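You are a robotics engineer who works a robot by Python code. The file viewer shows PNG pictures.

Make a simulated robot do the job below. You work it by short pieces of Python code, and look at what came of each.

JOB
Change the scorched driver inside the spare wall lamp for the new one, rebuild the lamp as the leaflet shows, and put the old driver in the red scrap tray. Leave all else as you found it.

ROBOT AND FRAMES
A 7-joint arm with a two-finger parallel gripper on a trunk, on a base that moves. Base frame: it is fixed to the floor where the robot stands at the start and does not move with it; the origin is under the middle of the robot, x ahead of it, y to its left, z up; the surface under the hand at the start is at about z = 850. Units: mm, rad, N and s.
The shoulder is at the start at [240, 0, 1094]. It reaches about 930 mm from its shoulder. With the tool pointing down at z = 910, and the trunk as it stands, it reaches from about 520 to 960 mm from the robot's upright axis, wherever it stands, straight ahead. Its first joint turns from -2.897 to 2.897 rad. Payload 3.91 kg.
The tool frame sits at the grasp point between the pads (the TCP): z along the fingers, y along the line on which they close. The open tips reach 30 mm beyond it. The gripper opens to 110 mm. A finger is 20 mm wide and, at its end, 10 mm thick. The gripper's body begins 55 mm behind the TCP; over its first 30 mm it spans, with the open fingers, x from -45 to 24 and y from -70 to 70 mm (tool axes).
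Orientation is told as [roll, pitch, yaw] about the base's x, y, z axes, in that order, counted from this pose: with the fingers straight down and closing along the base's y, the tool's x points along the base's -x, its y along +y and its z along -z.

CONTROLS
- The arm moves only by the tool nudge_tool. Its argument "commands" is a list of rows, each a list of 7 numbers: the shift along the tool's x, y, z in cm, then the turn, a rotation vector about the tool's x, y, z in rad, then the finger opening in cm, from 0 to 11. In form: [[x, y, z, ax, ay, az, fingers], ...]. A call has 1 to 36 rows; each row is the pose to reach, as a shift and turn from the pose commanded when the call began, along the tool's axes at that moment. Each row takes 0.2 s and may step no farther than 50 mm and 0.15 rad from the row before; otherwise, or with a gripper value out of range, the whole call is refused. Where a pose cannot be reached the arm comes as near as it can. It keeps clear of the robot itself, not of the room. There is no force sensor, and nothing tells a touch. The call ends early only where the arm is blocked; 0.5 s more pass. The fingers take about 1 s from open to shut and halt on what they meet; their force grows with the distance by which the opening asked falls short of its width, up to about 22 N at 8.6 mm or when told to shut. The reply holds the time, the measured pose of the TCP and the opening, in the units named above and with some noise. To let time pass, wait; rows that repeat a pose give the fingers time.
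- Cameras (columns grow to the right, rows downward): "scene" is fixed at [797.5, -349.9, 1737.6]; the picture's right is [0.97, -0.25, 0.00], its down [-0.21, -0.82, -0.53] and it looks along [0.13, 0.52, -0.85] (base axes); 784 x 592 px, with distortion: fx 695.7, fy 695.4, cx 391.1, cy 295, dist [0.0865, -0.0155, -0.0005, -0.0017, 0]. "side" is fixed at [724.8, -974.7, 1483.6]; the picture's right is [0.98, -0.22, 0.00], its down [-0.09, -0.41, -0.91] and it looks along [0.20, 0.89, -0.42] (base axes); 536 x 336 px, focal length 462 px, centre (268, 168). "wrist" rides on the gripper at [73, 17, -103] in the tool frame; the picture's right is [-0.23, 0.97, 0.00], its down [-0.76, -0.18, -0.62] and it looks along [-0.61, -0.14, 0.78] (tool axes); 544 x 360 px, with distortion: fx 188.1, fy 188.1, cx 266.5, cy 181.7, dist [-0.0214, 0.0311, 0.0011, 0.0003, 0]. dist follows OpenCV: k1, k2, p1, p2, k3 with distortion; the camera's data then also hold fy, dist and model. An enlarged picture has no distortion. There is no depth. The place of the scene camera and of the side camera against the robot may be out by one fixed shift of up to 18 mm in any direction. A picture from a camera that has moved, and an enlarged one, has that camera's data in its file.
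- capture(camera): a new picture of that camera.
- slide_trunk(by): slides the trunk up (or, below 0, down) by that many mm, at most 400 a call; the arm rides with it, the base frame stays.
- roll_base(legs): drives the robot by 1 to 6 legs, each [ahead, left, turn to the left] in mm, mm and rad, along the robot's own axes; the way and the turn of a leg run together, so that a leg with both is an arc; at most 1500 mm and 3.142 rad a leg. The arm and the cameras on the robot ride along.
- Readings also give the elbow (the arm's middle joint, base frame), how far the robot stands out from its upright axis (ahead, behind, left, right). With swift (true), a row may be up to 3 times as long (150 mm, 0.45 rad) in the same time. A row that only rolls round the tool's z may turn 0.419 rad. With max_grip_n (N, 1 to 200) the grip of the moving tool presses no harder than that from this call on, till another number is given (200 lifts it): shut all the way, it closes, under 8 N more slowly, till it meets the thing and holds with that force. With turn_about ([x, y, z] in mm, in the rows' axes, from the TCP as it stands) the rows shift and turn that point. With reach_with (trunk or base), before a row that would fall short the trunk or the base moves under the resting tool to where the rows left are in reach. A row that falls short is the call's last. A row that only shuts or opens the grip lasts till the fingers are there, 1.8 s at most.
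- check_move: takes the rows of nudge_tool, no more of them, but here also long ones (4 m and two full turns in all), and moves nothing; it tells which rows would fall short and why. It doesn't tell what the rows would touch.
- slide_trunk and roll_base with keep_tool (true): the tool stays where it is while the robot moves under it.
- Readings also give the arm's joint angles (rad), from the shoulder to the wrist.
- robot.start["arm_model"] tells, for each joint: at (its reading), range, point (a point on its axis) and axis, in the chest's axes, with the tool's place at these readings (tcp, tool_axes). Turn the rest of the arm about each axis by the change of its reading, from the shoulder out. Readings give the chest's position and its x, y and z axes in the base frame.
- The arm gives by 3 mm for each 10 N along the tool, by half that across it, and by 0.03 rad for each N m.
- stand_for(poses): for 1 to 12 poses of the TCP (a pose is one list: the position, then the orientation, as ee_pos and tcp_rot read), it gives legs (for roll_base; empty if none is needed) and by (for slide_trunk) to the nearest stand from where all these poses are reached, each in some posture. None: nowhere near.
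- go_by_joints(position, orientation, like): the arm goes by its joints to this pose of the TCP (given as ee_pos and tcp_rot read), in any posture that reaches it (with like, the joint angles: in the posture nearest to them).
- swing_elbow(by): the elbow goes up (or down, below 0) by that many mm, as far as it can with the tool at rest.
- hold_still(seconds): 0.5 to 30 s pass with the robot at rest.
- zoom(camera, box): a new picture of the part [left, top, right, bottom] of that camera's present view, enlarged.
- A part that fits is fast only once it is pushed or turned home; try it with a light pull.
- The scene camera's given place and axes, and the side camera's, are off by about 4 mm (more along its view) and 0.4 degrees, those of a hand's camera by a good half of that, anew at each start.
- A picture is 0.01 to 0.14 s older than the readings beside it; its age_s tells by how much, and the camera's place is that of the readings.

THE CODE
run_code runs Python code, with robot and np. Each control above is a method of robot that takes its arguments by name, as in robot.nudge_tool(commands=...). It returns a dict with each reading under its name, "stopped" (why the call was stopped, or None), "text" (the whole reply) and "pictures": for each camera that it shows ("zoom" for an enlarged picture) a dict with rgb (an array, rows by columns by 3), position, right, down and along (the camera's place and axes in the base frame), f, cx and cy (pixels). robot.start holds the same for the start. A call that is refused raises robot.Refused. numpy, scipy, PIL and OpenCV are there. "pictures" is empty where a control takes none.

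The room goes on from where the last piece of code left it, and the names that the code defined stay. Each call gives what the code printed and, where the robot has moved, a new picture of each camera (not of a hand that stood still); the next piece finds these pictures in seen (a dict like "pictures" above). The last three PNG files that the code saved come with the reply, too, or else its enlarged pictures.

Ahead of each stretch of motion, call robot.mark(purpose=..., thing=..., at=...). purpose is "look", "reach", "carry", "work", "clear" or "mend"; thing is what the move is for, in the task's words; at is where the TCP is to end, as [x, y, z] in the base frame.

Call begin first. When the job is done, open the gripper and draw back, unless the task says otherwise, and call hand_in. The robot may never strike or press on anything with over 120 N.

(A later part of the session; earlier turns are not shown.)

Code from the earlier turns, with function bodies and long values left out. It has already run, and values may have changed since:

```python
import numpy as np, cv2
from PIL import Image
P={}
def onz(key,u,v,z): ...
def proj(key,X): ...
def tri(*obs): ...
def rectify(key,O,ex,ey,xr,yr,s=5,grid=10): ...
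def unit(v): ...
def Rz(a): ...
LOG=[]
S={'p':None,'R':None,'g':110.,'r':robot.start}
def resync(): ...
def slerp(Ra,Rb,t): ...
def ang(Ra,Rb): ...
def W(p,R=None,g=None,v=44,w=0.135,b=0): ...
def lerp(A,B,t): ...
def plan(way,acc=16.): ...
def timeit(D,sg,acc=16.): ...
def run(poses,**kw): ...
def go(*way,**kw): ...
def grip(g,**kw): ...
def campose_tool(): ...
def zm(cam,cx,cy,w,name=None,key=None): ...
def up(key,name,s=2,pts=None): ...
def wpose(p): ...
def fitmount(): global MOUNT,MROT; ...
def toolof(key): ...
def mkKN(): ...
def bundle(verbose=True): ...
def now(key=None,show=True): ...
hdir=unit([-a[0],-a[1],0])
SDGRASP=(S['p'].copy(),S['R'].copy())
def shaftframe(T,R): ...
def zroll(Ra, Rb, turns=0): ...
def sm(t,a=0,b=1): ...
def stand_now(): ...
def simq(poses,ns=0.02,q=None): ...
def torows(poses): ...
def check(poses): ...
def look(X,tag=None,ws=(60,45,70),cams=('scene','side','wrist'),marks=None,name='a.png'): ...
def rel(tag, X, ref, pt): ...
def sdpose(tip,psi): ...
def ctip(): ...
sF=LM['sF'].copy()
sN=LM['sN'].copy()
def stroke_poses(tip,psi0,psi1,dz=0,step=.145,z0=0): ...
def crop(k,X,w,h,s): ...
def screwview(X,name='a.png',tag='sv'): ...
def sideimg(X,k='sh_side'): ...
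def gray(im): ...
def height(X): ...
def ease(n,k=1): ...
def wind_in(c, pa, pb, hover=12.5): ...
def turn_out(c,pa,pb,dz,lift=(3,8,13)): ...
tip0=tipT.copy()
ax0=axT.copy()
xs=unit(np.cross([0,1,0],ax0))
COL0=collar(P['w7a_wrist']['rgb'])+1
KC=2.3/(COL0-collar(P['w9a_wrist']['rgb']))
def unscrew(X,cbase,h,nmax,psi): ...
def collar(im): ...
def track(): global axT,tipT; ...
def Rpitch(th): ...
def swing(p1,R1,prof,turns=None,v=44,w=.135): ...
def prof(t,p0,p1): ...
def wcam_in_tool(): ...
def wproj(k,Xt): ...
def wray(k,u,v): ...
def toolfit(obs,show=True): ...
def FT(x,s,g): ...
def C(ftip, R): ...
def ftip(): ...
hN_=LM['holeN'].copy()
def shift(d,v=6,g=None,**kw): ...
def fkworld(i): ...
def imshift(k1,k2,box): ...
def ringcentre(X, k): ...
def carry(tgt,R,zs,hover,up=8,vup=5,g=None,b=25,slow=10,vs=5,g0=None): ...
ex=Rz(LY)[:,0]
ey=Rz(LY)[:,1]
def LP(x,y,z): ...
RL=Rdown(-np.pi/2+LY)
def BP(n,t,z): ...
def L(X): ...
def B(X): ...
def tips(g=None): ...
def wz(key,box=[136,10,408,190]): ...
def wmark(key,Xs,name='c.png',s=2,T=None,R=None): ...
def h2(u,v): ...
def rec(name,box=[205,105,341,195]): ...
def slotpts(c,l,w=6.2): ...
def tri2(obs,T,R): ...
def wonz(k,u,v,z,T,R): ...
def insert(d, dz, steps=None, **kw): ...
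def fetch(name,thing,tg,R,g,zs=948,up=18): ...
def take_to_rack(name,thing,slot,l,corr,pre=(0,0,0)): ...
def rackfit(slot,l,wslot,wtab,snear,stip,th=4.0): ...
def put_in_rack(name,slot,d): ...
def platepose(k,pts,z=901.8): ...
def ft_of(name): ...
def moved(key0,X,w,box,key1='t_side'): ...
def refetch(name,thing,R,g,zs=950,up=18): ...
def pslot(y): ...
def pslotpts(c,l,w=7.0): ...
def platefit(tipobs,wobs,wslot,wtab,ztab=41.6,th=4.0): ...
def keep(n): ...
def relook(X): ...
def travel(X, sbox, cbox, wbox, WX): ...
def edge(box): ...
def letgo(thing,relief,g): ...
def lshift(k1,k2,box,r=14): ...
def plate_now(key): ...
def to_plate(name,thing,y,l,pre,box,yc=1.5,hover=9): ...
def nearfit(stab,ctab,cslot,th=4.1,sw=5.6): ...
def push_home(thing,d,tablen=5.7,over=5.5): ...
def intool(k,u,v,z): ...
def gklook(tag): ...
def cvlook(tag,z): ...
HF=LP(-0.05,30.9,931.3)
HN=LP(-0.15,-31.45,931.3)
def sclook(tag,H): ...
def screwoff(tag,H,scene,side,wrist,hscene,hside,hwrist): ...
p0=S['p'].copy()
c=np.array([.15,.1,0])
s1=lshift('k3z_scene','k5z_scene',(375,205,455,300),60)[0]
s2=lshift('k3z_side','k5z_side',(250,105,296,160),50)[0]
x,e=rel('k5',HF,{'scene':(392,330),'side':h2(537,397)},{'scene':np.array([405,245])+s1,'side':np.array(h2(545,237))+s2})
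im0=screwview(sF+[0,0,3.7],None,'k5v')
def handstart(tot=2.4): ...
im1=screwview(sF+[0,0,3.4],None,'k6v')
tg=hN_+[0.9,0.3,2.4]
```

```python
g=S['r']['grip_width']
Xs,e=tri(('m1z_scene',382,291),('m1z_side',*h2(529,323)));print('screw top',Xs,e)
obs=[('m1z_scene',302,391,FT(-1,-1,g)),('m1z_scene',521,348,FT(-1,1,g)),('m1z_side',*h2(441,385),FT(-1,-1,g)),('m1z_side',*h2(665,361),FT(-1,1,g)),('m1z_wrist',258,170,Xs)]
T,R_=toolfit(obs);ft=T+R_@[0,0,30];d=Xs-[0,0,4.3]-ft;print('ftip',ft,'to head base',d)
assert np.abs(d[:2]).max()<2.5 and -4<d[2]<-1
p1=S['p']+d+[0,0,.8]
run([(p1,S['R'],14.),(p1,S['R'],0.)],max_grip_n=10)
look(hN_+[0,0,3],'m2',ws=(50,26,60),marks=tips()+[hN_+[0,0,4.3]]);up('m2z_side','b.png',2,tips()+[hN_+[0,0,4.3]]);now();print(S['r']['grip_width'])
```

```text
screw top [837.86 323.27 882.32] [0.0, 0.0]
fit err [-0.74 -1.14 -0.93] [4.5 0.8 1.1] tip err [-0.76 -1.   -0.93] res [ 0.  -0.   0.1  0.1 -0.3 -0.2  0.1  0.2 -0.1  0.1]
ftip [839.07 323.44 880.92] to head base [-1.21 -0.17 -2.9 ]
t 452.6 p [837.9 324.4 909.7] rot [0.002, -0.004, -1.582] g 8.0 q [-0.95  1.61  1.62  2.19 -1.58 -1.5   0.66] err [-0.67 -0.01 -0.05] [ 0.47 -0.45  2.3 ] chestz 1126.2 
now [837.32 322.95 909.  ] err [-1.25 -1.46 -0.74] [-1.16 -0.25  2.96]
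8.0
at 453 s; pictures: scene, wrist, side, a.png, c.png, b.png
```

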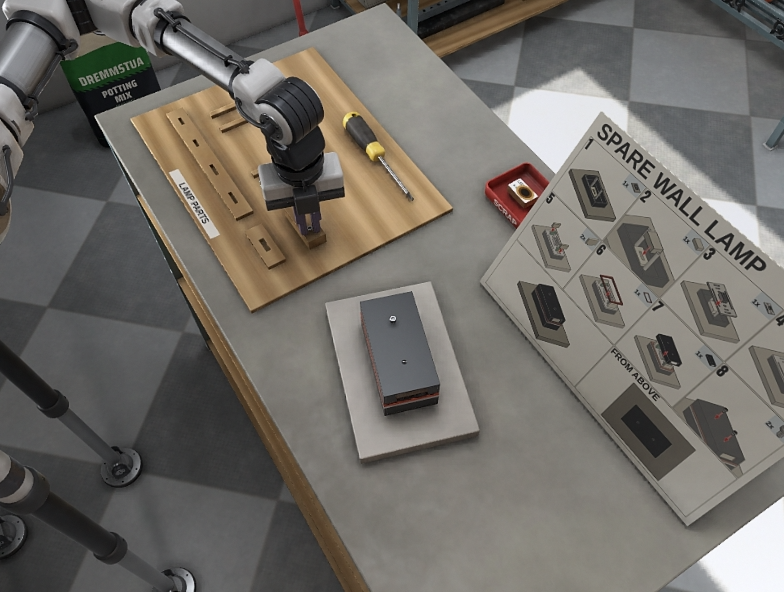

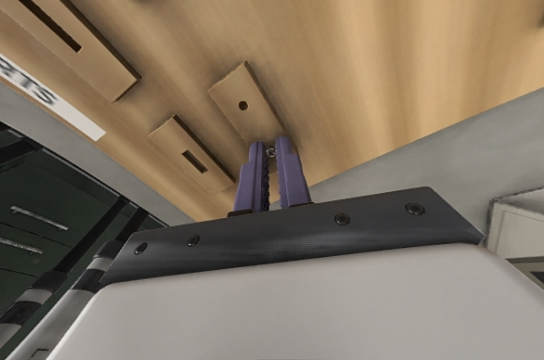

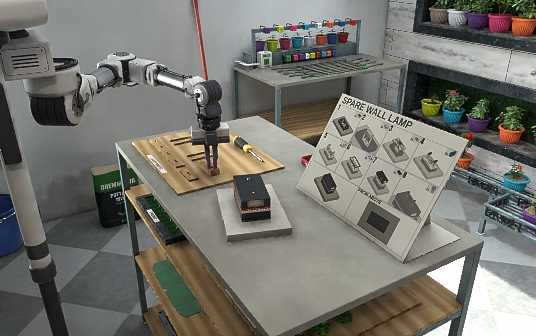

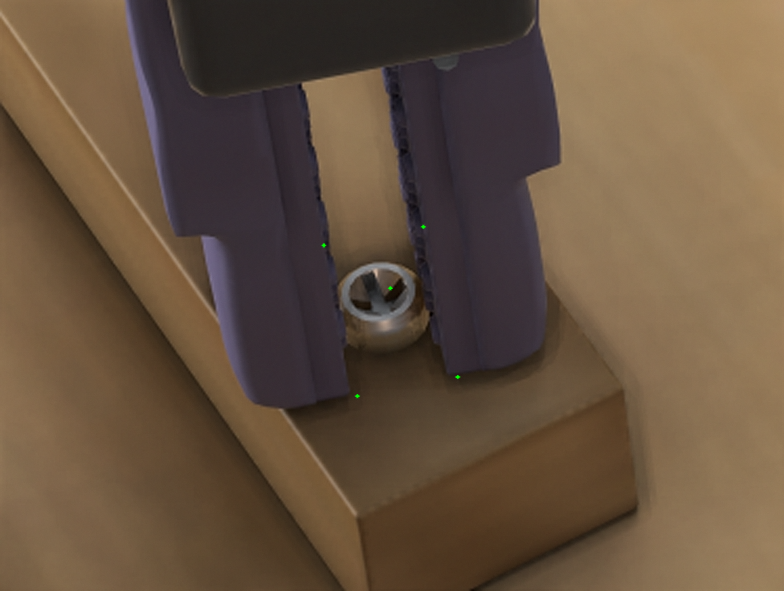

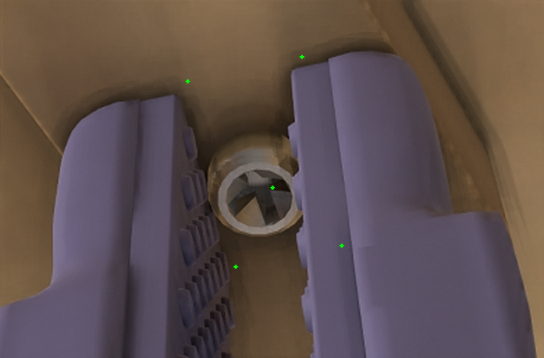

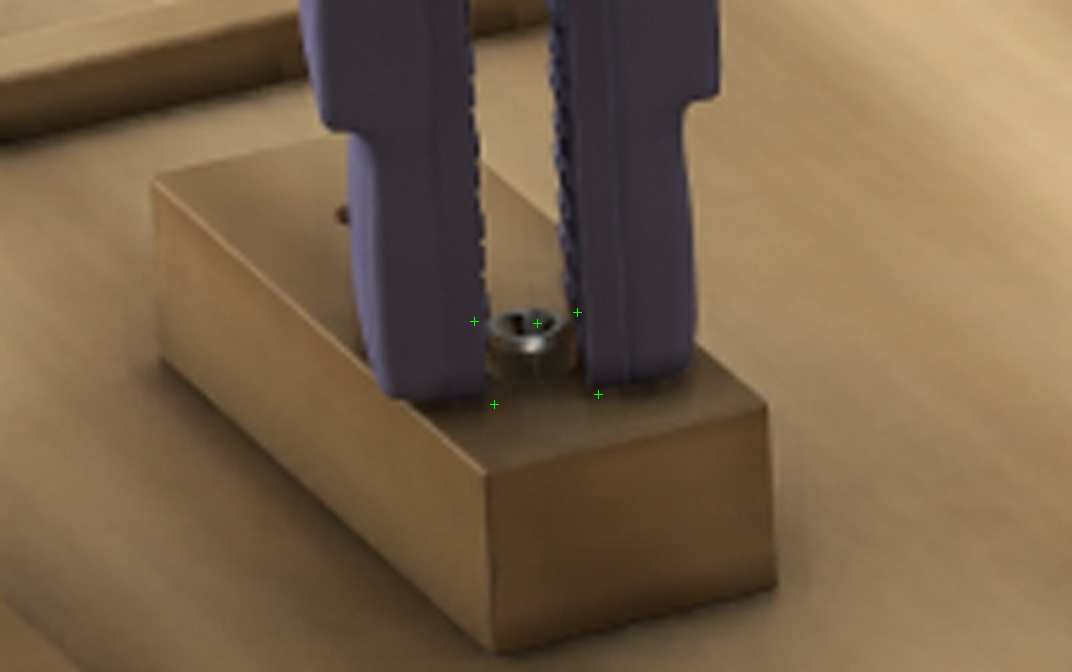

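```python
tg=HN+[0,0,4.8]+ey*1.3-ex*.1
robot.mark(purpose='carry',thing='near screw to its hole in the cover',at=C(tg,RL)[0].tolist())
run(carry(tg,RL,967,6.2,up=10,vup=4,slow=10,vs=5,b=16))
sclook('m3',HN);print(S['r']['grip_width'])
```

```text
t 456.3 p [911.   42.6 972.3] rot [0.002, -0.004, -1.582] g 8.0 q [-0.14  1.74  1.57  1.76 -1.73 -1.53  0.28] err [-1.05 -0.71 -1.7 ] [ 0.47 -0.45  2.3 ] chestz 1122.5 
now [911.91  41.68 971.39] err [-0.15 -1.63 -2.61] [-3.15  0.87  1.86]
8.0
at 456 s; pictures: scene, wrist, side, b.png, c.png, a.png
```

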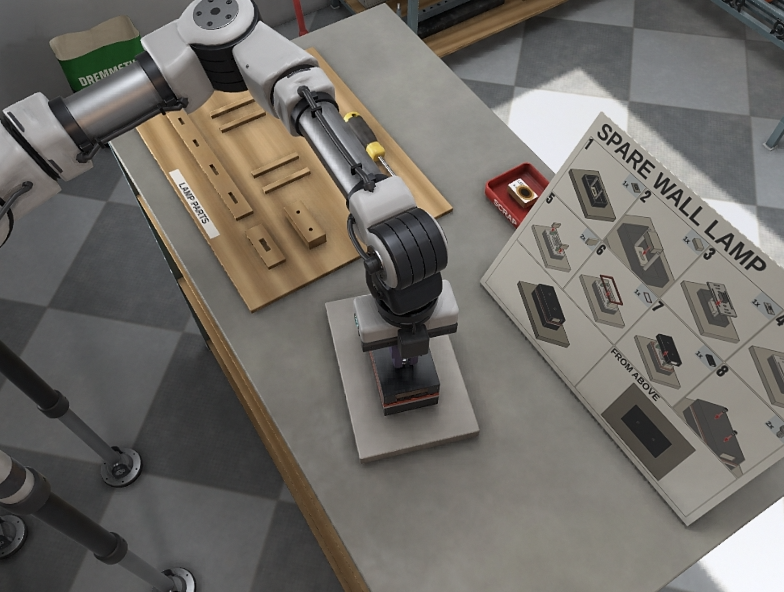

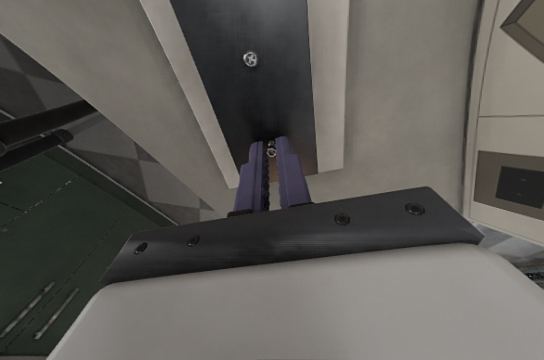

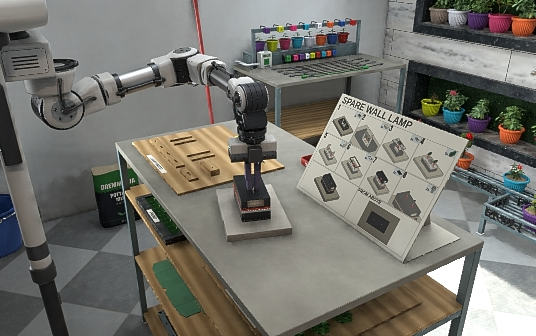

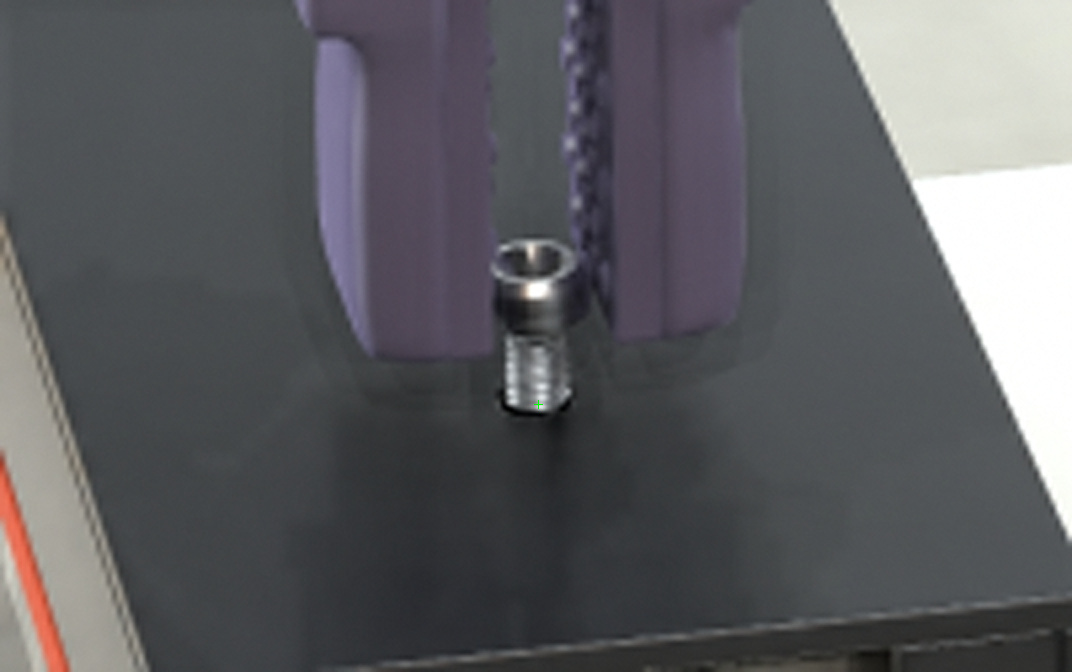

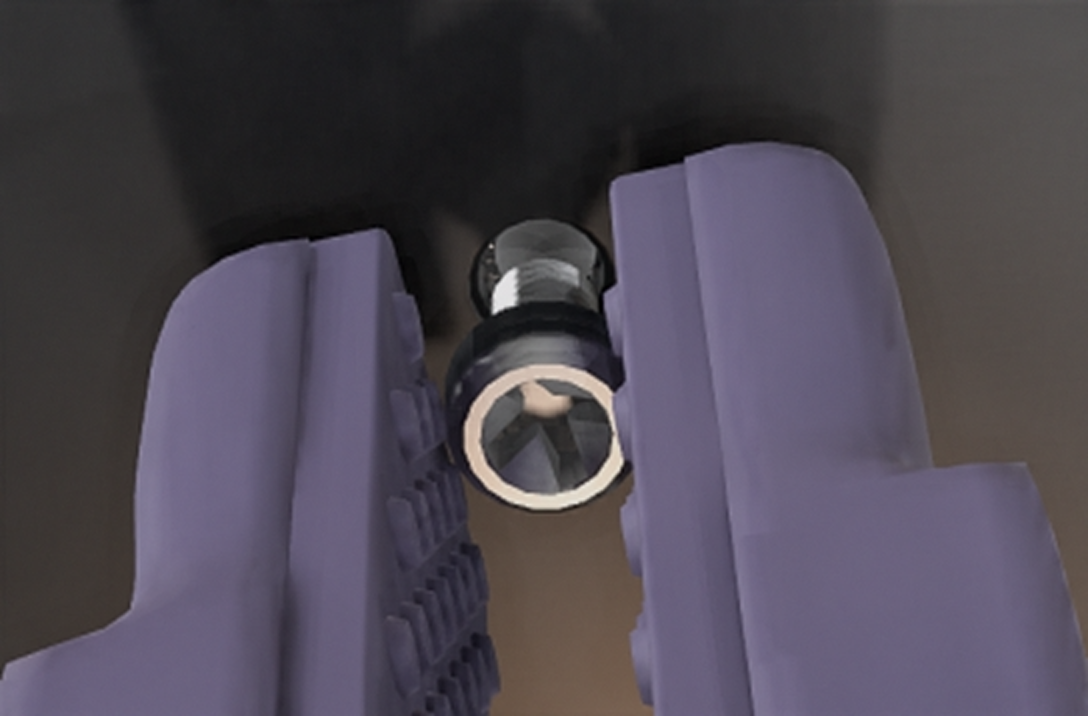

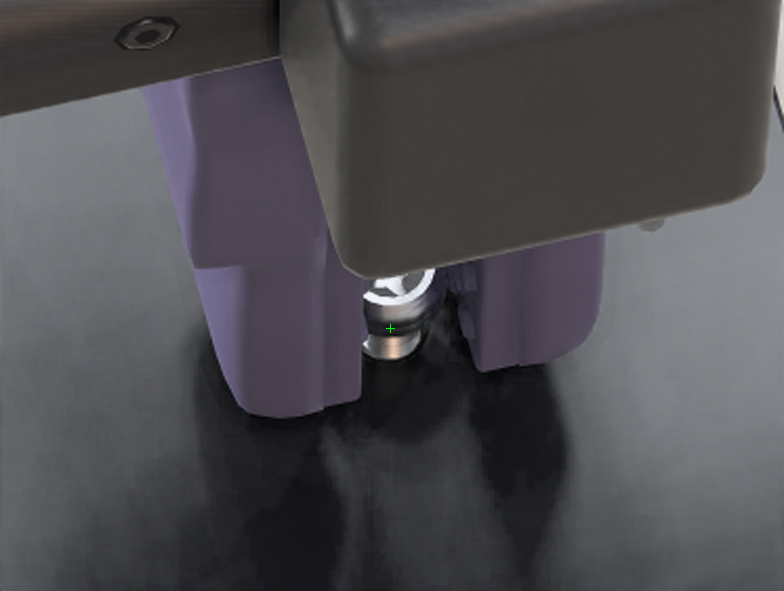

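```python
hc=onz('cv7_scene',436,458,931.3);hcF=onz('cv7_scene',348,138,931.3);print(L(hc),L(hcF))
hs=proj('m3z_scene',hc);print(hs)
o_=screwoff('m3',HN,(394,266),(533,261),(546,437),tuple(hs),(535,401),(542,281))
up('cv7_side','b.png',2,[HN,HF])
print((proj('m3z_side',HN)+.5)*2-.5)
```

```text
[ -0.24 -31.14 931.3 ] [  0.02  31.07 931.3 ]
[388.2  325.01]
('scene', 'side') [-0.17 -1.28 13.13] [0.08, 0.08]
('side', 'wrist') [-0.25 -0.8  12.89] [0.09, 0.09]
('scene', 'side', 'wrist') [-0.19 -0.95 12.83] [0.22, 0.11, 0.19]
[538.01 404.2 ]
at 456 s; pictures: b.png
```

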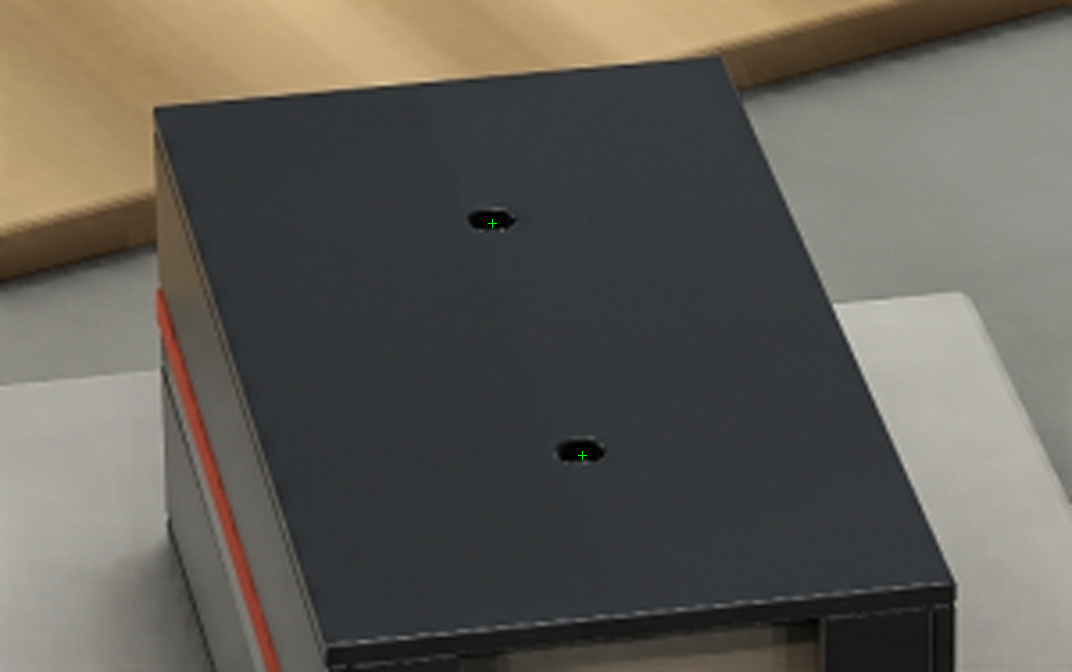

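```python
p0=S['p'].copy();c=np.array([.3,.85,0])
run([(p0+c,S['R'],0.)])
def nowoff(tag):
    sclook(tag,HN)
    s1=lshift('m3z_scene',tag+'z_scene',(366,282,440,335),60);s2=lshift('m3z_side',tag+'z_side',(244,115,292,170),50);print(s1,s2)
    x,e=rel(tag,HN,{'scene':tuple(hs),'side':h2(535,401)},{'scene':np.array([394,266])+s1[0],'side':np.array(h2(533,261))+s2[0]});d=x-HN+[0,.25,-.2];print(d,e);return d
d=nowoff('m4')
if np.hypot(d[0],d[1])<.7:
    p0=S['p'].copy();c=np.array([.15-d[0],.1-d[1],0])*.8;dz=d[2]-8.0+.4
    run([(p0+c-[0,0,z],S['R'],0.) for z in(1.0,2.4,dz-1,dz)])
    d=nowoff('m5')
```

```text
t 456.8 p [911.2  42.6 970.2] rot [0.002, -0.004, -1.582] g 8.0 q [-0.15  1.74  1.57  1.77 -1.73 -1.53  0.28] err [-1.15 -1.56 -3.8 ] [ 0.47 -0.45  2.3 ] chestz 1122.5 
now [910.92  43.45 970.7 ] err [-1.44 -0.71 -3.3 ] [-2.34 -0.47  1.44]
(array([ -0.36, -10.29], dtype=float32), 1.0) (array([ 0.26, -3.04], dtype=float32), 0.99)
[ 0.04 -0.16 13.01] [0.07, 0.07]
t 457.8 p [912.   43.1 967.2] rot [0.002, -0.004, -1.582] g 7.9 q [-0.15  1.73  1.58  1.77 -1.73 -1.53  0.28] err [-0.45 -1.27 -1.39] [ 0.47 -0.45  2.3 ] chestz 1122.5 
now [911.45  42.48 967.  ] err [-0.99 -1.89 -1.59] [-1.   -0.95  2.48]
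(array([ 2.62, 15.07], dtype=float32), 0.96) (array([ 2.41, 23.36], dtype=float32), 0.97)
[ 0.35 -0.14  8.28] [0.1, 0.1]
at 458 s; pictures: scene, wrist, side, b.png, c.png, a.png
```

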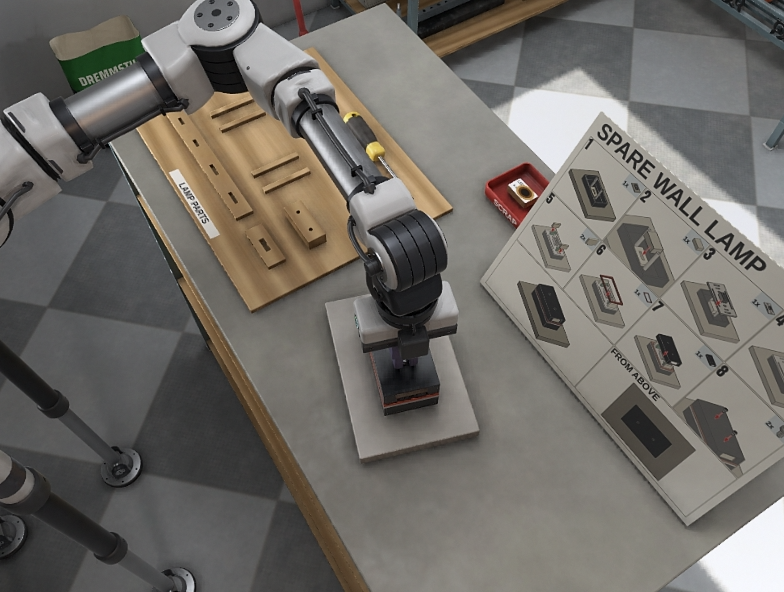

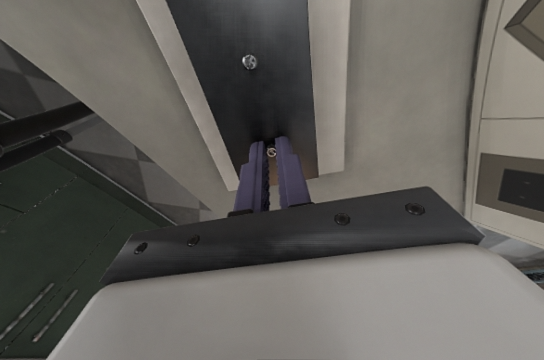

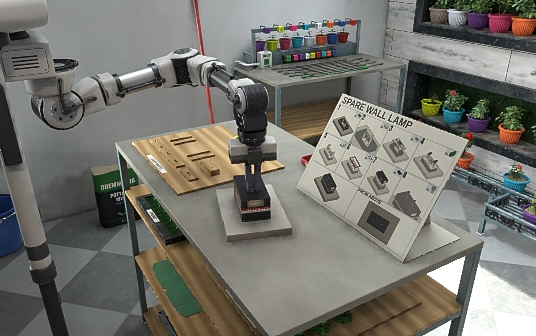

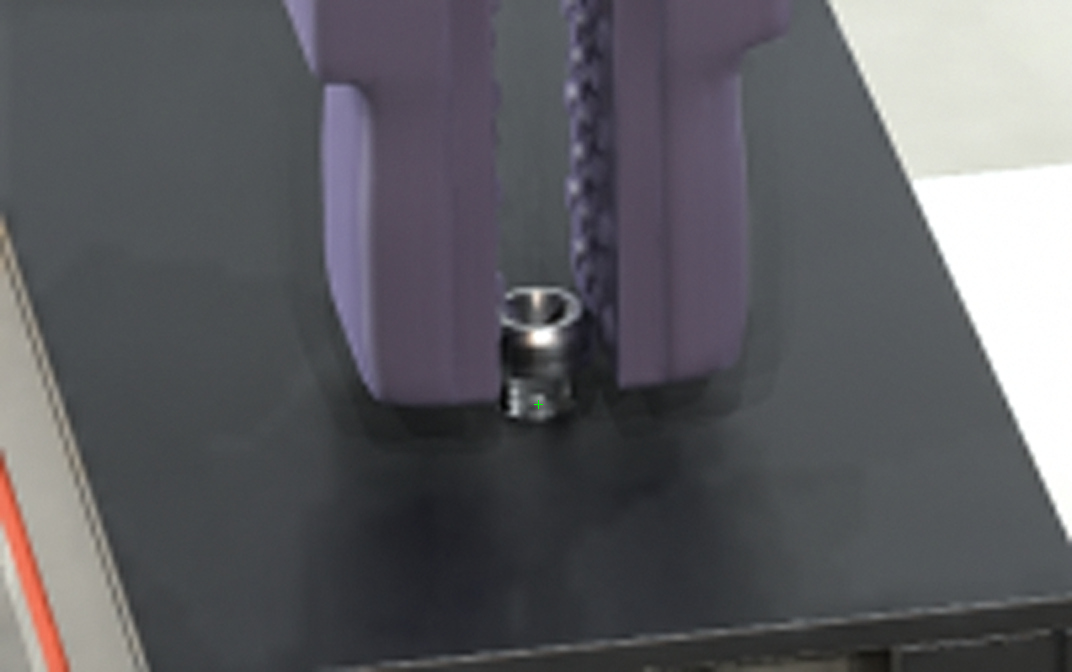

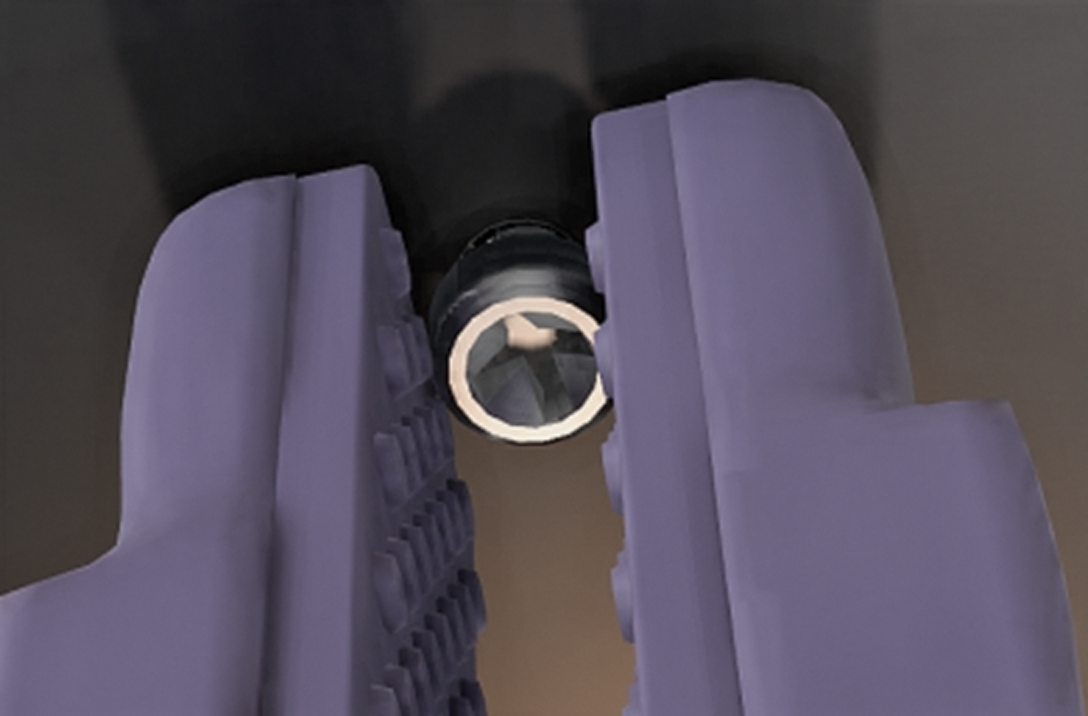

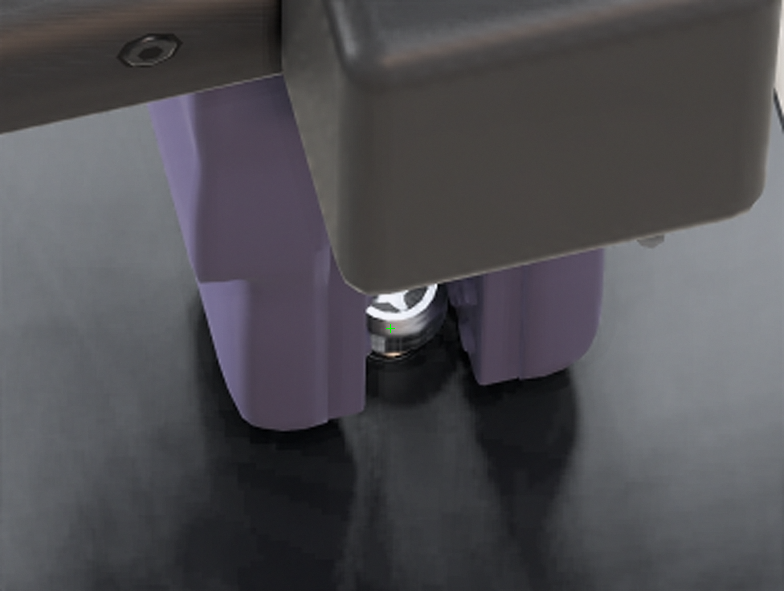

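```python
imF=screwview(sF+[0,0,3.7],None,'fv')
robot.mark(purpose='work',thing='near screw: start it in its thread',at=(S['p']-[0,0,.6]).tolist())
handstart(2.4)
im1=screwview(sN+[0,0,3.9],None,'m6v');Image.fromarray(np.vstack([imF,im1])).save('a.png');now()
wz('r_wrist',[245,130,295,163]);up('r_wrist','c.png',1)
zm('scene',380,155,150,'b.png','sd13_scene');zm('side',247,150,70,None,'sd13_side')
```

```text
t 459.8 p [912.1  42.7 967. ] rot [-0.001, 0.002, 2.291] g 7.7 q [-0.14  1.63  1.51  1.77 -1.64 -1.62  2.67] err [-0.35 -1.67 -0.99] [ 3.67 -0.59 -7.88] chestz 1128.4 
now [912.01  43.93 966.36] err [-0.44 -0.43 -1.63] [ 3.74  3.03 -8.47]
at 460 s; pictures: scene, wrist, side, a.png, c.png, b.png
```

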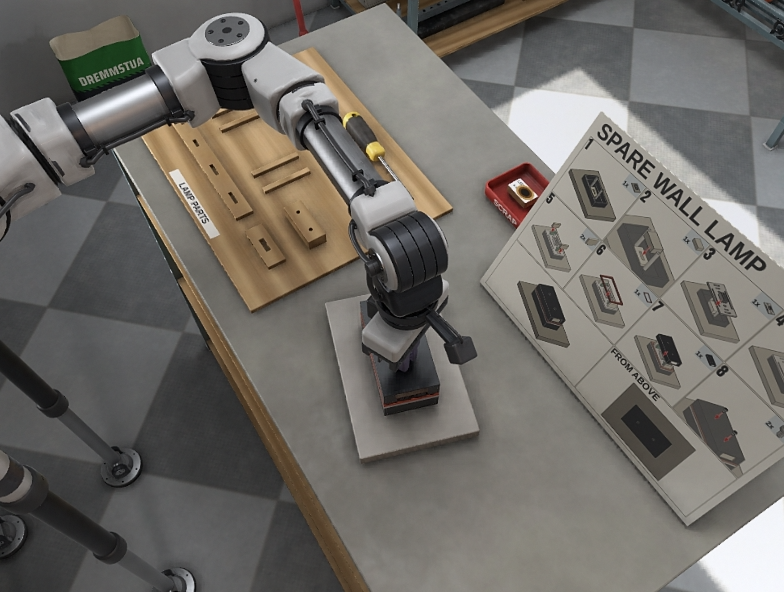

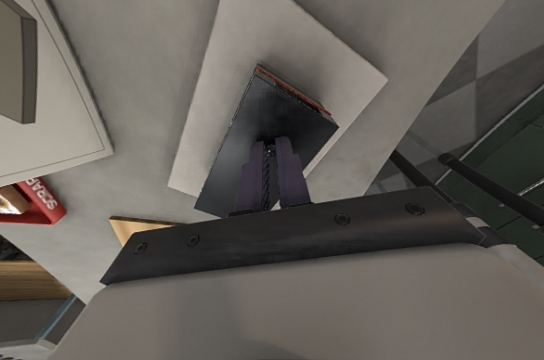

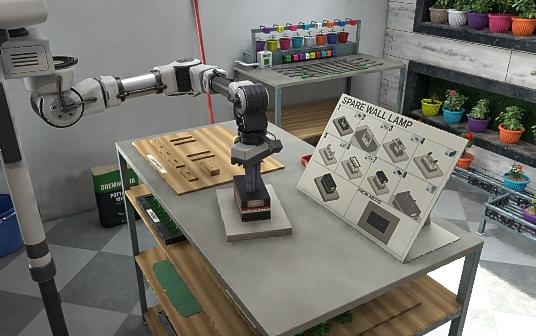

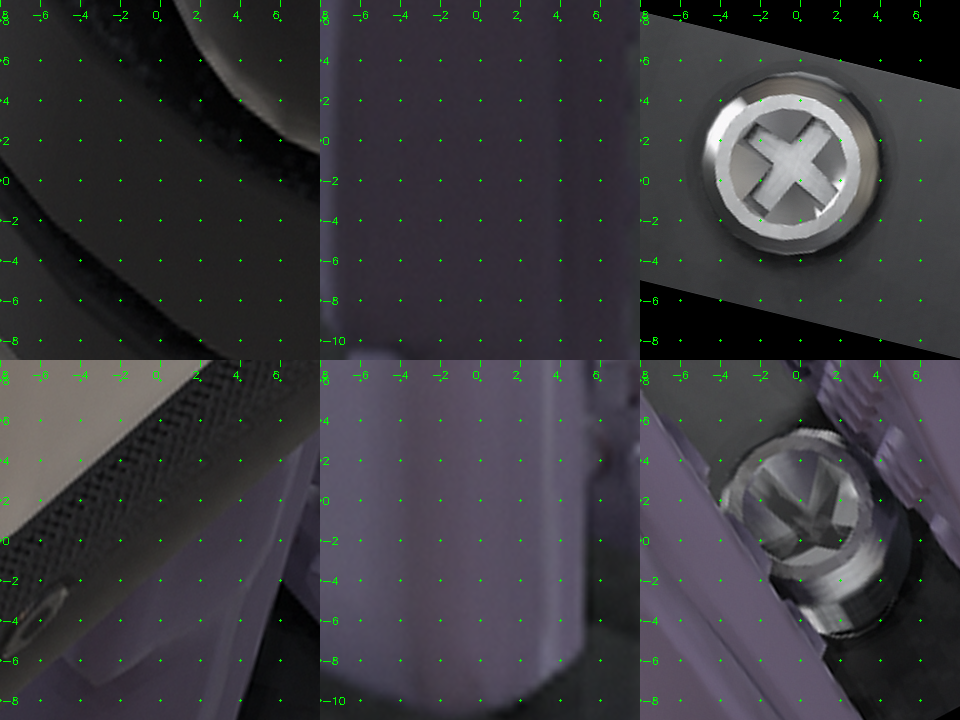

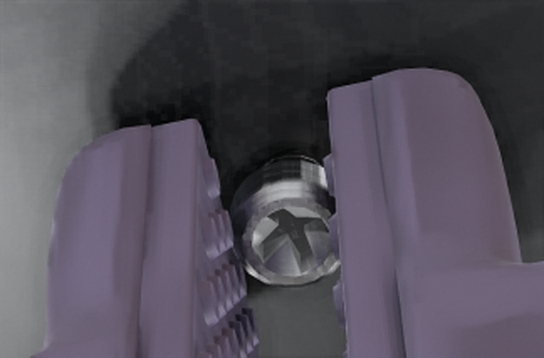

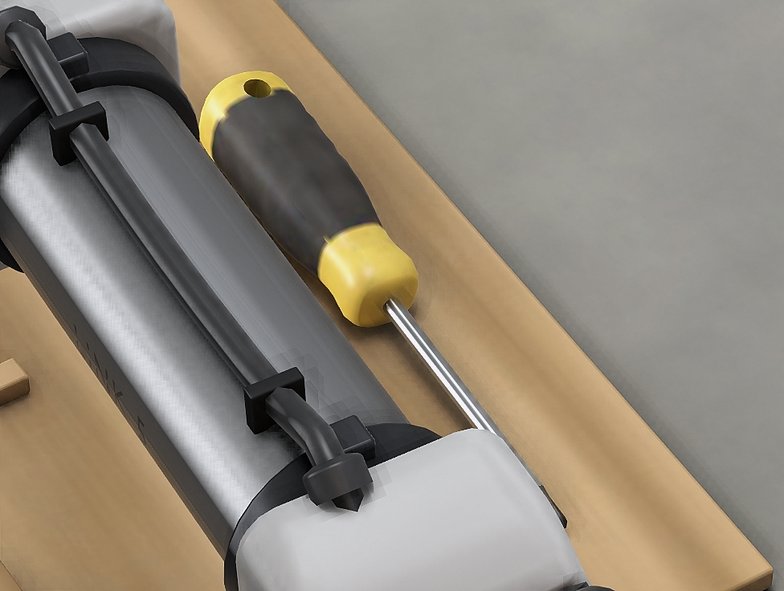

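```python
hd=np.array(hdir);print(hd, tip0,ax0,xs,COL0,KC)
O=np.array([1012,356.3,863.8]);axd=unit(np.array([-0.31,0.95,0.055]));pn=unit(np.cross(axd,[0,0,1]))
ims=[rectify(k,O,axd,-pn,(-15,225),(-28,28),s=4.5,grid=10) for k in ('sd_scene','sd12_scene','sd13_scene')]
Image.fromarray(np.vstack(ims)).save('a.png')
for k in ('sd_side','sd12_side','sd13_side'): print(k,P[k]['f'],P[k]['cx'],P[k]['cy'])
Image.fromarray(np.vstack([up('sd_side',None,1),up('sd12_side',None,1),up('sd13_side',None,1)])).save('b.png')
Image.fromarray(np.vstack([np.hstack([P['wrist1']['rgb'],P['wrist2']['rgb']]),np.hstack([P['wrist3']['rgb'],P['wrist4']['rgb']])])).save('c.png')
```

```text
[ 0.31 -0.95  0.  ] [ 59.9  -0.1 172. ] [0.38 0.   0.92] [ 0.92  0.   -0.38] 344.1742162257433 0.1741902314546076
sd_side 2779.4 328.2 276.4
sd12_side 2779.4 364.3 306.5
sd13_side 3534.4 428.8 305.8
at 460 s; pictures: a.png, b.png, c.png
```

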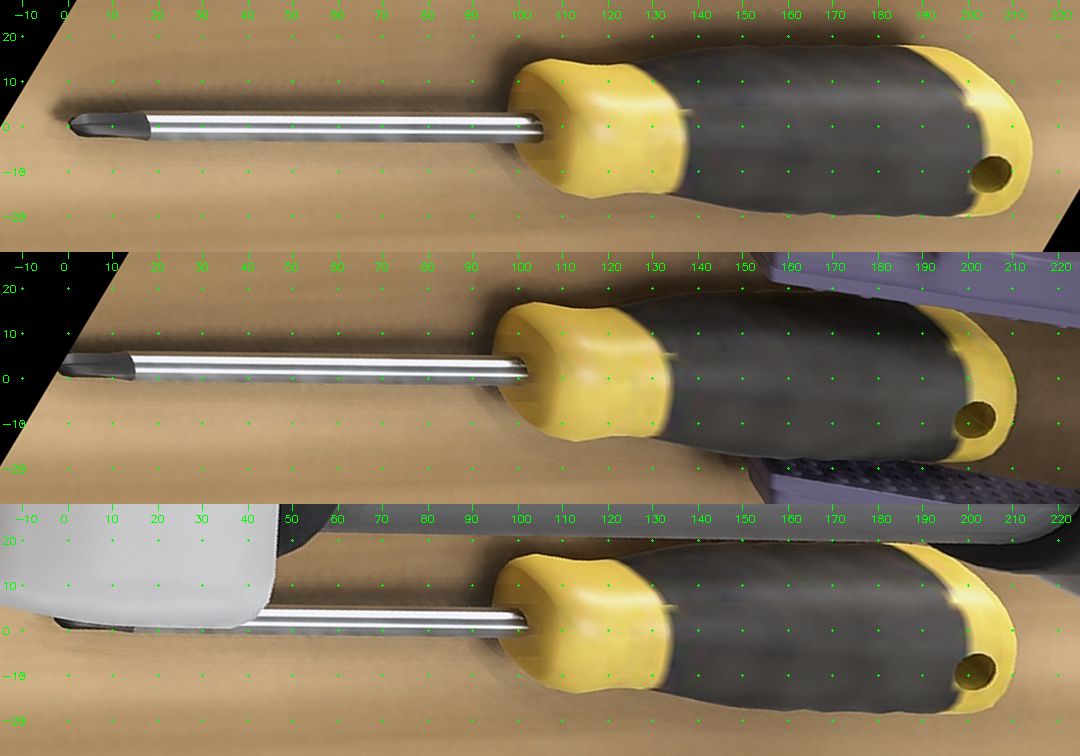

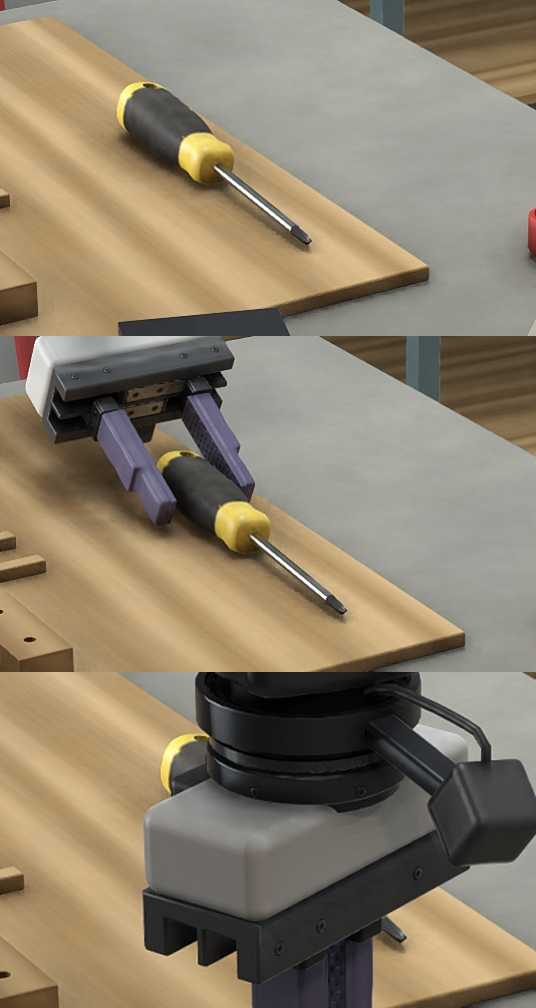

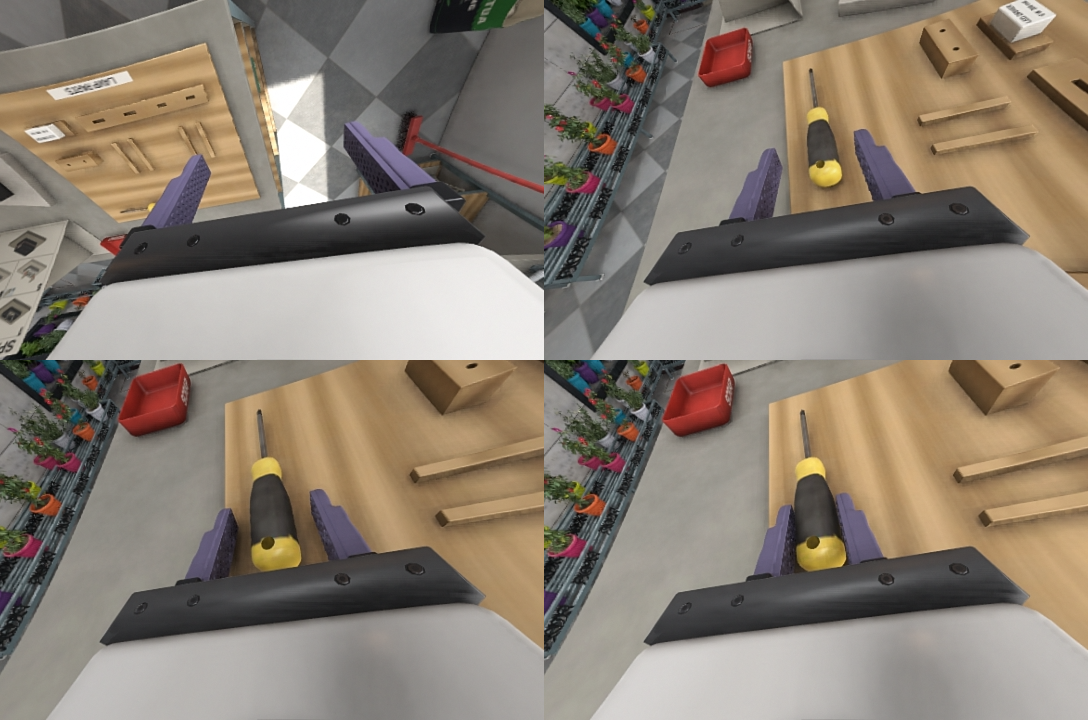

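```python
G2=(SDGRASP[0]-3.6*axd-1.6*pn,SDGRASP[1].copy());print(G2[0])
def prof_to_sd(t,p0,p1):
    xy=sm(t,.04,.80);p=p0+(p1-p0)*xy
    z=p0[2]+(1030-p0[2])*sm(t,0,.25)+(p1[2]-1030)*sm(t,.5,1.0)
    return np.array([p[0],p[1],z]),sm(t,.12,.8),sm(t,.06,.8)
for turns in (0,-1):
    pl,ro=swing(G2[0],G2[1],prof_to_sd,turns);q=simq(pl);print(turns,ro,len(pl));print(q[::3].round(2));print(q[-1].round(2))
```

```text
[955.31 525.06 885.5 ]
0 0.4168953443386834 17
[[ -0.15   1.64   1.5    1.77  -1.65  -1.62   2.67   0.  ]
 [ -0.38   1.66   1.37   1.85  -1.73  -1.64   2.86   0.  ]
 [ -0.7    1.33   1.14   1.92  -1.63  -1.69   3.    82.2 ]
 [ -0.8    1.02   0.83   1.74  -1.63  -1.83   3.   228.42]
 [ -0.74   0.89   0.51   1.35  -1.64  -1.94   3.   374.98]
 [ -0.72   0.83   0.47   1.12  -1.56  -1.94   3.   465.13]]
[ -0.72   0.82   0.48   1.1   -1.56  -1.93   3.   469.85]
-1 -5.866289962840903 49
[[-0.15  1.64  1.5   1.77 -1.66 -1.62  2.67  0.  ]
 [-0.24  1.7   1.44  1.79 -1.72 -1.65  2.4   0.  ]
 [-0.35  1.71  1.41  1.84 -1.76 -1.61  2.06  0.  ]
 [-0.46  1.7   1.4   1.88 -1.77 -1.56  1.74  0.  ]
 [-0.57  1.69  1.39  1.91 -1.79 -1.5   1.43  0.  ]
 [-0.67  1.66  1.38  1.92 -1.81 -1.45  1.12  0.  ]
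 [-0.77  1.64  1.37  1.92 -1.84 -1.4   0.83  0.  ]
 [-0.85  1.61  1.37  1.9  -1.89 -1.35  0.55  0.  ]
 [-0.93  1.59  1.38  1.87 -1.95 -1.32  0.28  0.  ]
 [-0.99  1.57  1.39  1.82 -2.03 -1.29  0.01  0.  ]
 [-1.04  1.56  1.41  1.76 -2.12 -1.27 -0.25  0.  ]
 [-1.08  1.55  1.44  1.69 -2.21 -1.27 -0.51  0.  ]
 [-1.1   1.54  1.48  1.6  -2.31 -1.27 -0.76  0.  ]
 [-1.11  1.52  1.52  1.49 -2.42 -1.29 -1.01  0.  ]
 [-1.1   1.49  1.56  1.37 -2.51 -1.34 -1.26  0.  ]
 [-1.07  1.43  1.61  1.2  -2.59 -1.41 -1.51  0.  ]
 [-1.04  1.32  1.64  1.1  -2.53 -1.42 -1.46  0.  ]]
[-1.04  1.32  1.64  1.1  -2.53 -1.42 -1.46  0.  ]
at 460 s; pictures: none, as the robot has not moved
```

```python
HP=np.array([[x,y,z] for x in(-10,10) for y in(-42,42) for z in(30,-20)]+[[x,y,z] for x in(-45,24) for y in(-72,72) for z in(-55,-120)]+[[x,y,z] for x in(55,105) for y in(-8,42) for z in(-85,-135)]+[[x,y,z] for x in(-70,-30) for y in(-20,20) for z in(-90,-130)],float)
def clearance(pl,extra=None):
    out=[]
    for p,R,g in pl:
        X=p+HP@R.T
        if extra is not None: X=np.vstack([X,p+np.array(extra)@R.T])
        Lx=np.array([L(x) for x in X]);m=(abs(Lx[:,0])<50)&(abs(Lx[:,1])<85)
        Bx=np.array([B(x) for x in X])
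        out.append((*p,X[:,2].min(),(X[m,2].min()-940) if m.any() else 999,Bx[:,0].max(),Bx[np.argmax(Bx[:,0]),1]))
    return np.array(out)
tgt=G2[0]+[0.8,0,1.5]
pl,ro=swing(tgt,G2[1],prof_to_sd,-1,v=44,w=.25);print(len(pl));print(clearance(pl).round(0))
for l in LOG:
    if abs(l[3][2]-885)<4 and abs(l[3][1]-528)<6: print(l[0],l[3],l[6],l[7],l[5], None if l[1] is None else l[3]-l[1])
```

```text
30
[[ 912.   45.  976.  946.    6.  956. -237.]
 [ 913.   54.  992.  962.   22.  959. -224.]
 [ 915.   67. 1005.  974.   34.  962. -201.]
 [ 916.   84. 1016.  985.   45.  976. -274.]
 [ 918.  104. 1025.  993.   53.  997. -231.]
 [ 920.  124. 1029.  996.   63. 1015. -183.]
 [ 922.  145. 1030.  995.   66. 1026. -134.]
 [ 923.  165. 1030.  993.   67. 1039. -134.]
 [ 925.  184. 1030.  991.   68. 1050.  -83.]
 [ 927.  204. 1030.  991.  165. 1053.  -33.]
 [ 929.  224. 1030.  991.  999. 1051.   15.]
 [ 930.  243. 1030.  992.  999. 1043.   59.]
 [ 932.  262. 1030.  995.  999. 1043.   13.]
 [ 934.  282. 1030.  998.  999. 1049.  -10.]
 [ 936.  301. 1030.  993.  999. 1065.   30.]
 [ 937.  320. 1030.  989.  999. 1076.   71.]
 [ 939.  339. 1030.  984.  999. 1082.  110.]
 [ 941.  358. 1030.  981.  999. 1083.  147.]
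 [ 943.  377. 1029.  978.  999. 1087.  145.]
 [ 944.  396. 1027.  976.  999. 1093.  180.]
 [ 946.  415. 1024.  972.  999. 1102.  186.]
 [ 948.  434. 1018.  966.  999. 1109.  219.]
 [ 950.  453. 1011.  961.  999. 1123.  208.]
 [ 951.  471. 1002.  957.  999. 1136.  242.]
 [ 953.  490.  990.  951.  999. 1144.  273.]
 [ 955.  508.  974.  943.  999. 1147.  301.]
 [ 956.  521.  954.  929.  999. 1146.  320.]
 [ 956.  525.  918.  893.  999. 1146.  325.]
 [ 956.  525.  895.  869.  999. 1146.  325.]
 [ 956.  525.  887.  862.  999. 1146.  325.]]
9.3 [955.8 528.2 884.5] [-1.01  1.23  1.55  1.03 -2.4  -1.46 -1.44] [ 351.4  225.7 1159. ] 60.2 [ 0.08 -0.77 -1.19]
10.5 [955.5 528.3 884.7] [-1.01  1.23  1.55  1.03 -2.4  -1.46 -1.44] [ 351.3  225.7 1159. ] 32.9 [-0.22 -0.67 -0.99]
193.6 [951.2 526.6 884.1] [-0.99  1.03  1.18  1.08 -2.   -1.61 -1.6 ] [ 353.4  227.1 1159.5] 40.7 [-0.7  -0.81 -1.17]
at 460 s; pictures: none, as the robot has not moved
```

```python
robot.mark(purpose='clear',thing='near screw',at=(S['p']+[0,0,25]).tolist())
run([(S['p']+[0,0,1.0],S['R'],20.)])
def swing2(p1,R1,prof,turns,sgf):
    f,ro=zroll(S['R'],R1,turns);p0=S['p'].copy();D=[];sg=[]
    for t in np.linspace(0,1,1500):
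        dp,ts,tr=prof(t,p0,p1);D.append((dp,f(ts,tr)));sg.append(sgf(t,dp))
    return timeit(D,sg,acc=13.)
pl=swing2(tgt,G2[1],prof_to_sd,-1,lambda t,p:(44 if (t<.8 or p[2]>tgt[2]+30) else (16 if p[2]>tgt[2]+8 else 6),.25,20. if t<.3 else 60.))
print(len(pl),[round(x[0][2]) for x in pl])
robot.mark(purpose='reach',thing='screwdriver',at=tgt.tolist())
run(pl,swift=True,max_grip_n=200)
now('wrist15');print(height(sF)[:3],height(sN)[:3])
P['w15a_wrist']=robot.zoom(camera='wrist',box=[136,30,408,210])['pictures']['zoom']
a_=cv2.resize(P['wrist3']['rgb'][30:220,180:360],None,fx=3,fy=3,interpolation=cv2.INTER_CUBIC);b_=cv2.resize(P['wrist15']['rgb'][30:220,180:360],None,fx=3,fy=3,interpolation=cv2.INTER_CUBIC)
Image.fromarray(np.hstack([a_,b_])).save('a.png')
print('handle vs first',lshift('wrist3','wrist15',(248,170,302,212)),lshift('wrist3','wrist15',(245,92,285,125)),lshift('wrist3','wrist15',(250,44,272,70)))
a_=screwview(sF+[0,0,3.7],None,'fv');b_=screwview(sN+[0,0,3.9],None,'nv');Image.fromarray(np.vstack([a_[:,:640],b_[:,:640]])).save('b.png')
```

```text
t 460.7 p [911.6  43.1 966.8] rot [0.0, 0.002, 2.303] g 19.9 q [-0.14  1.63  1.51  1.77 -1.64 -1.62  2.67] err [-0.85 -1.27 -2.19] [3.01 0.17 4.11] chestz 1128.3 
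33 [975, 990, 1001, 1012, 1021, 1028, 1030, 1030, 1030, 1030, 1030, 1030, 1030, 1030, 1030, 1030, 1030, 1030, 1030, 1029, 1026, 1022, 1016, 1008, 998, 986, 973, 957, 932, 913, 898, 891, 887]
t 467.6 p [955.4 523.9 886.1] rot [0.002, 1.133, 1.883] g 59.8 q [-1.04  1.29  1.56  1.11 -2.45 -1.45 -1.5 ] err [-0.71 -1.16 -0.9 ] [ 1.13  1.25 -0.77] chestz 1123.9 
now [955.   523.25 886.97] err [-1.11 -1.81 -0.03] [1.92 1.94 0.66]
(3.7, -0.1, 0.97) (3.9, 0.1, 0.98)
handle vs first (array([0.33, 1.64], dtype=float32), 0.98) (array([0.61, 2.91], dtype=float32), 0.99) (array([1.18, 2.75], dtype=float32), 0.99)
at 468 s; pictures: scene, wrist, side, a.png, b.png
```

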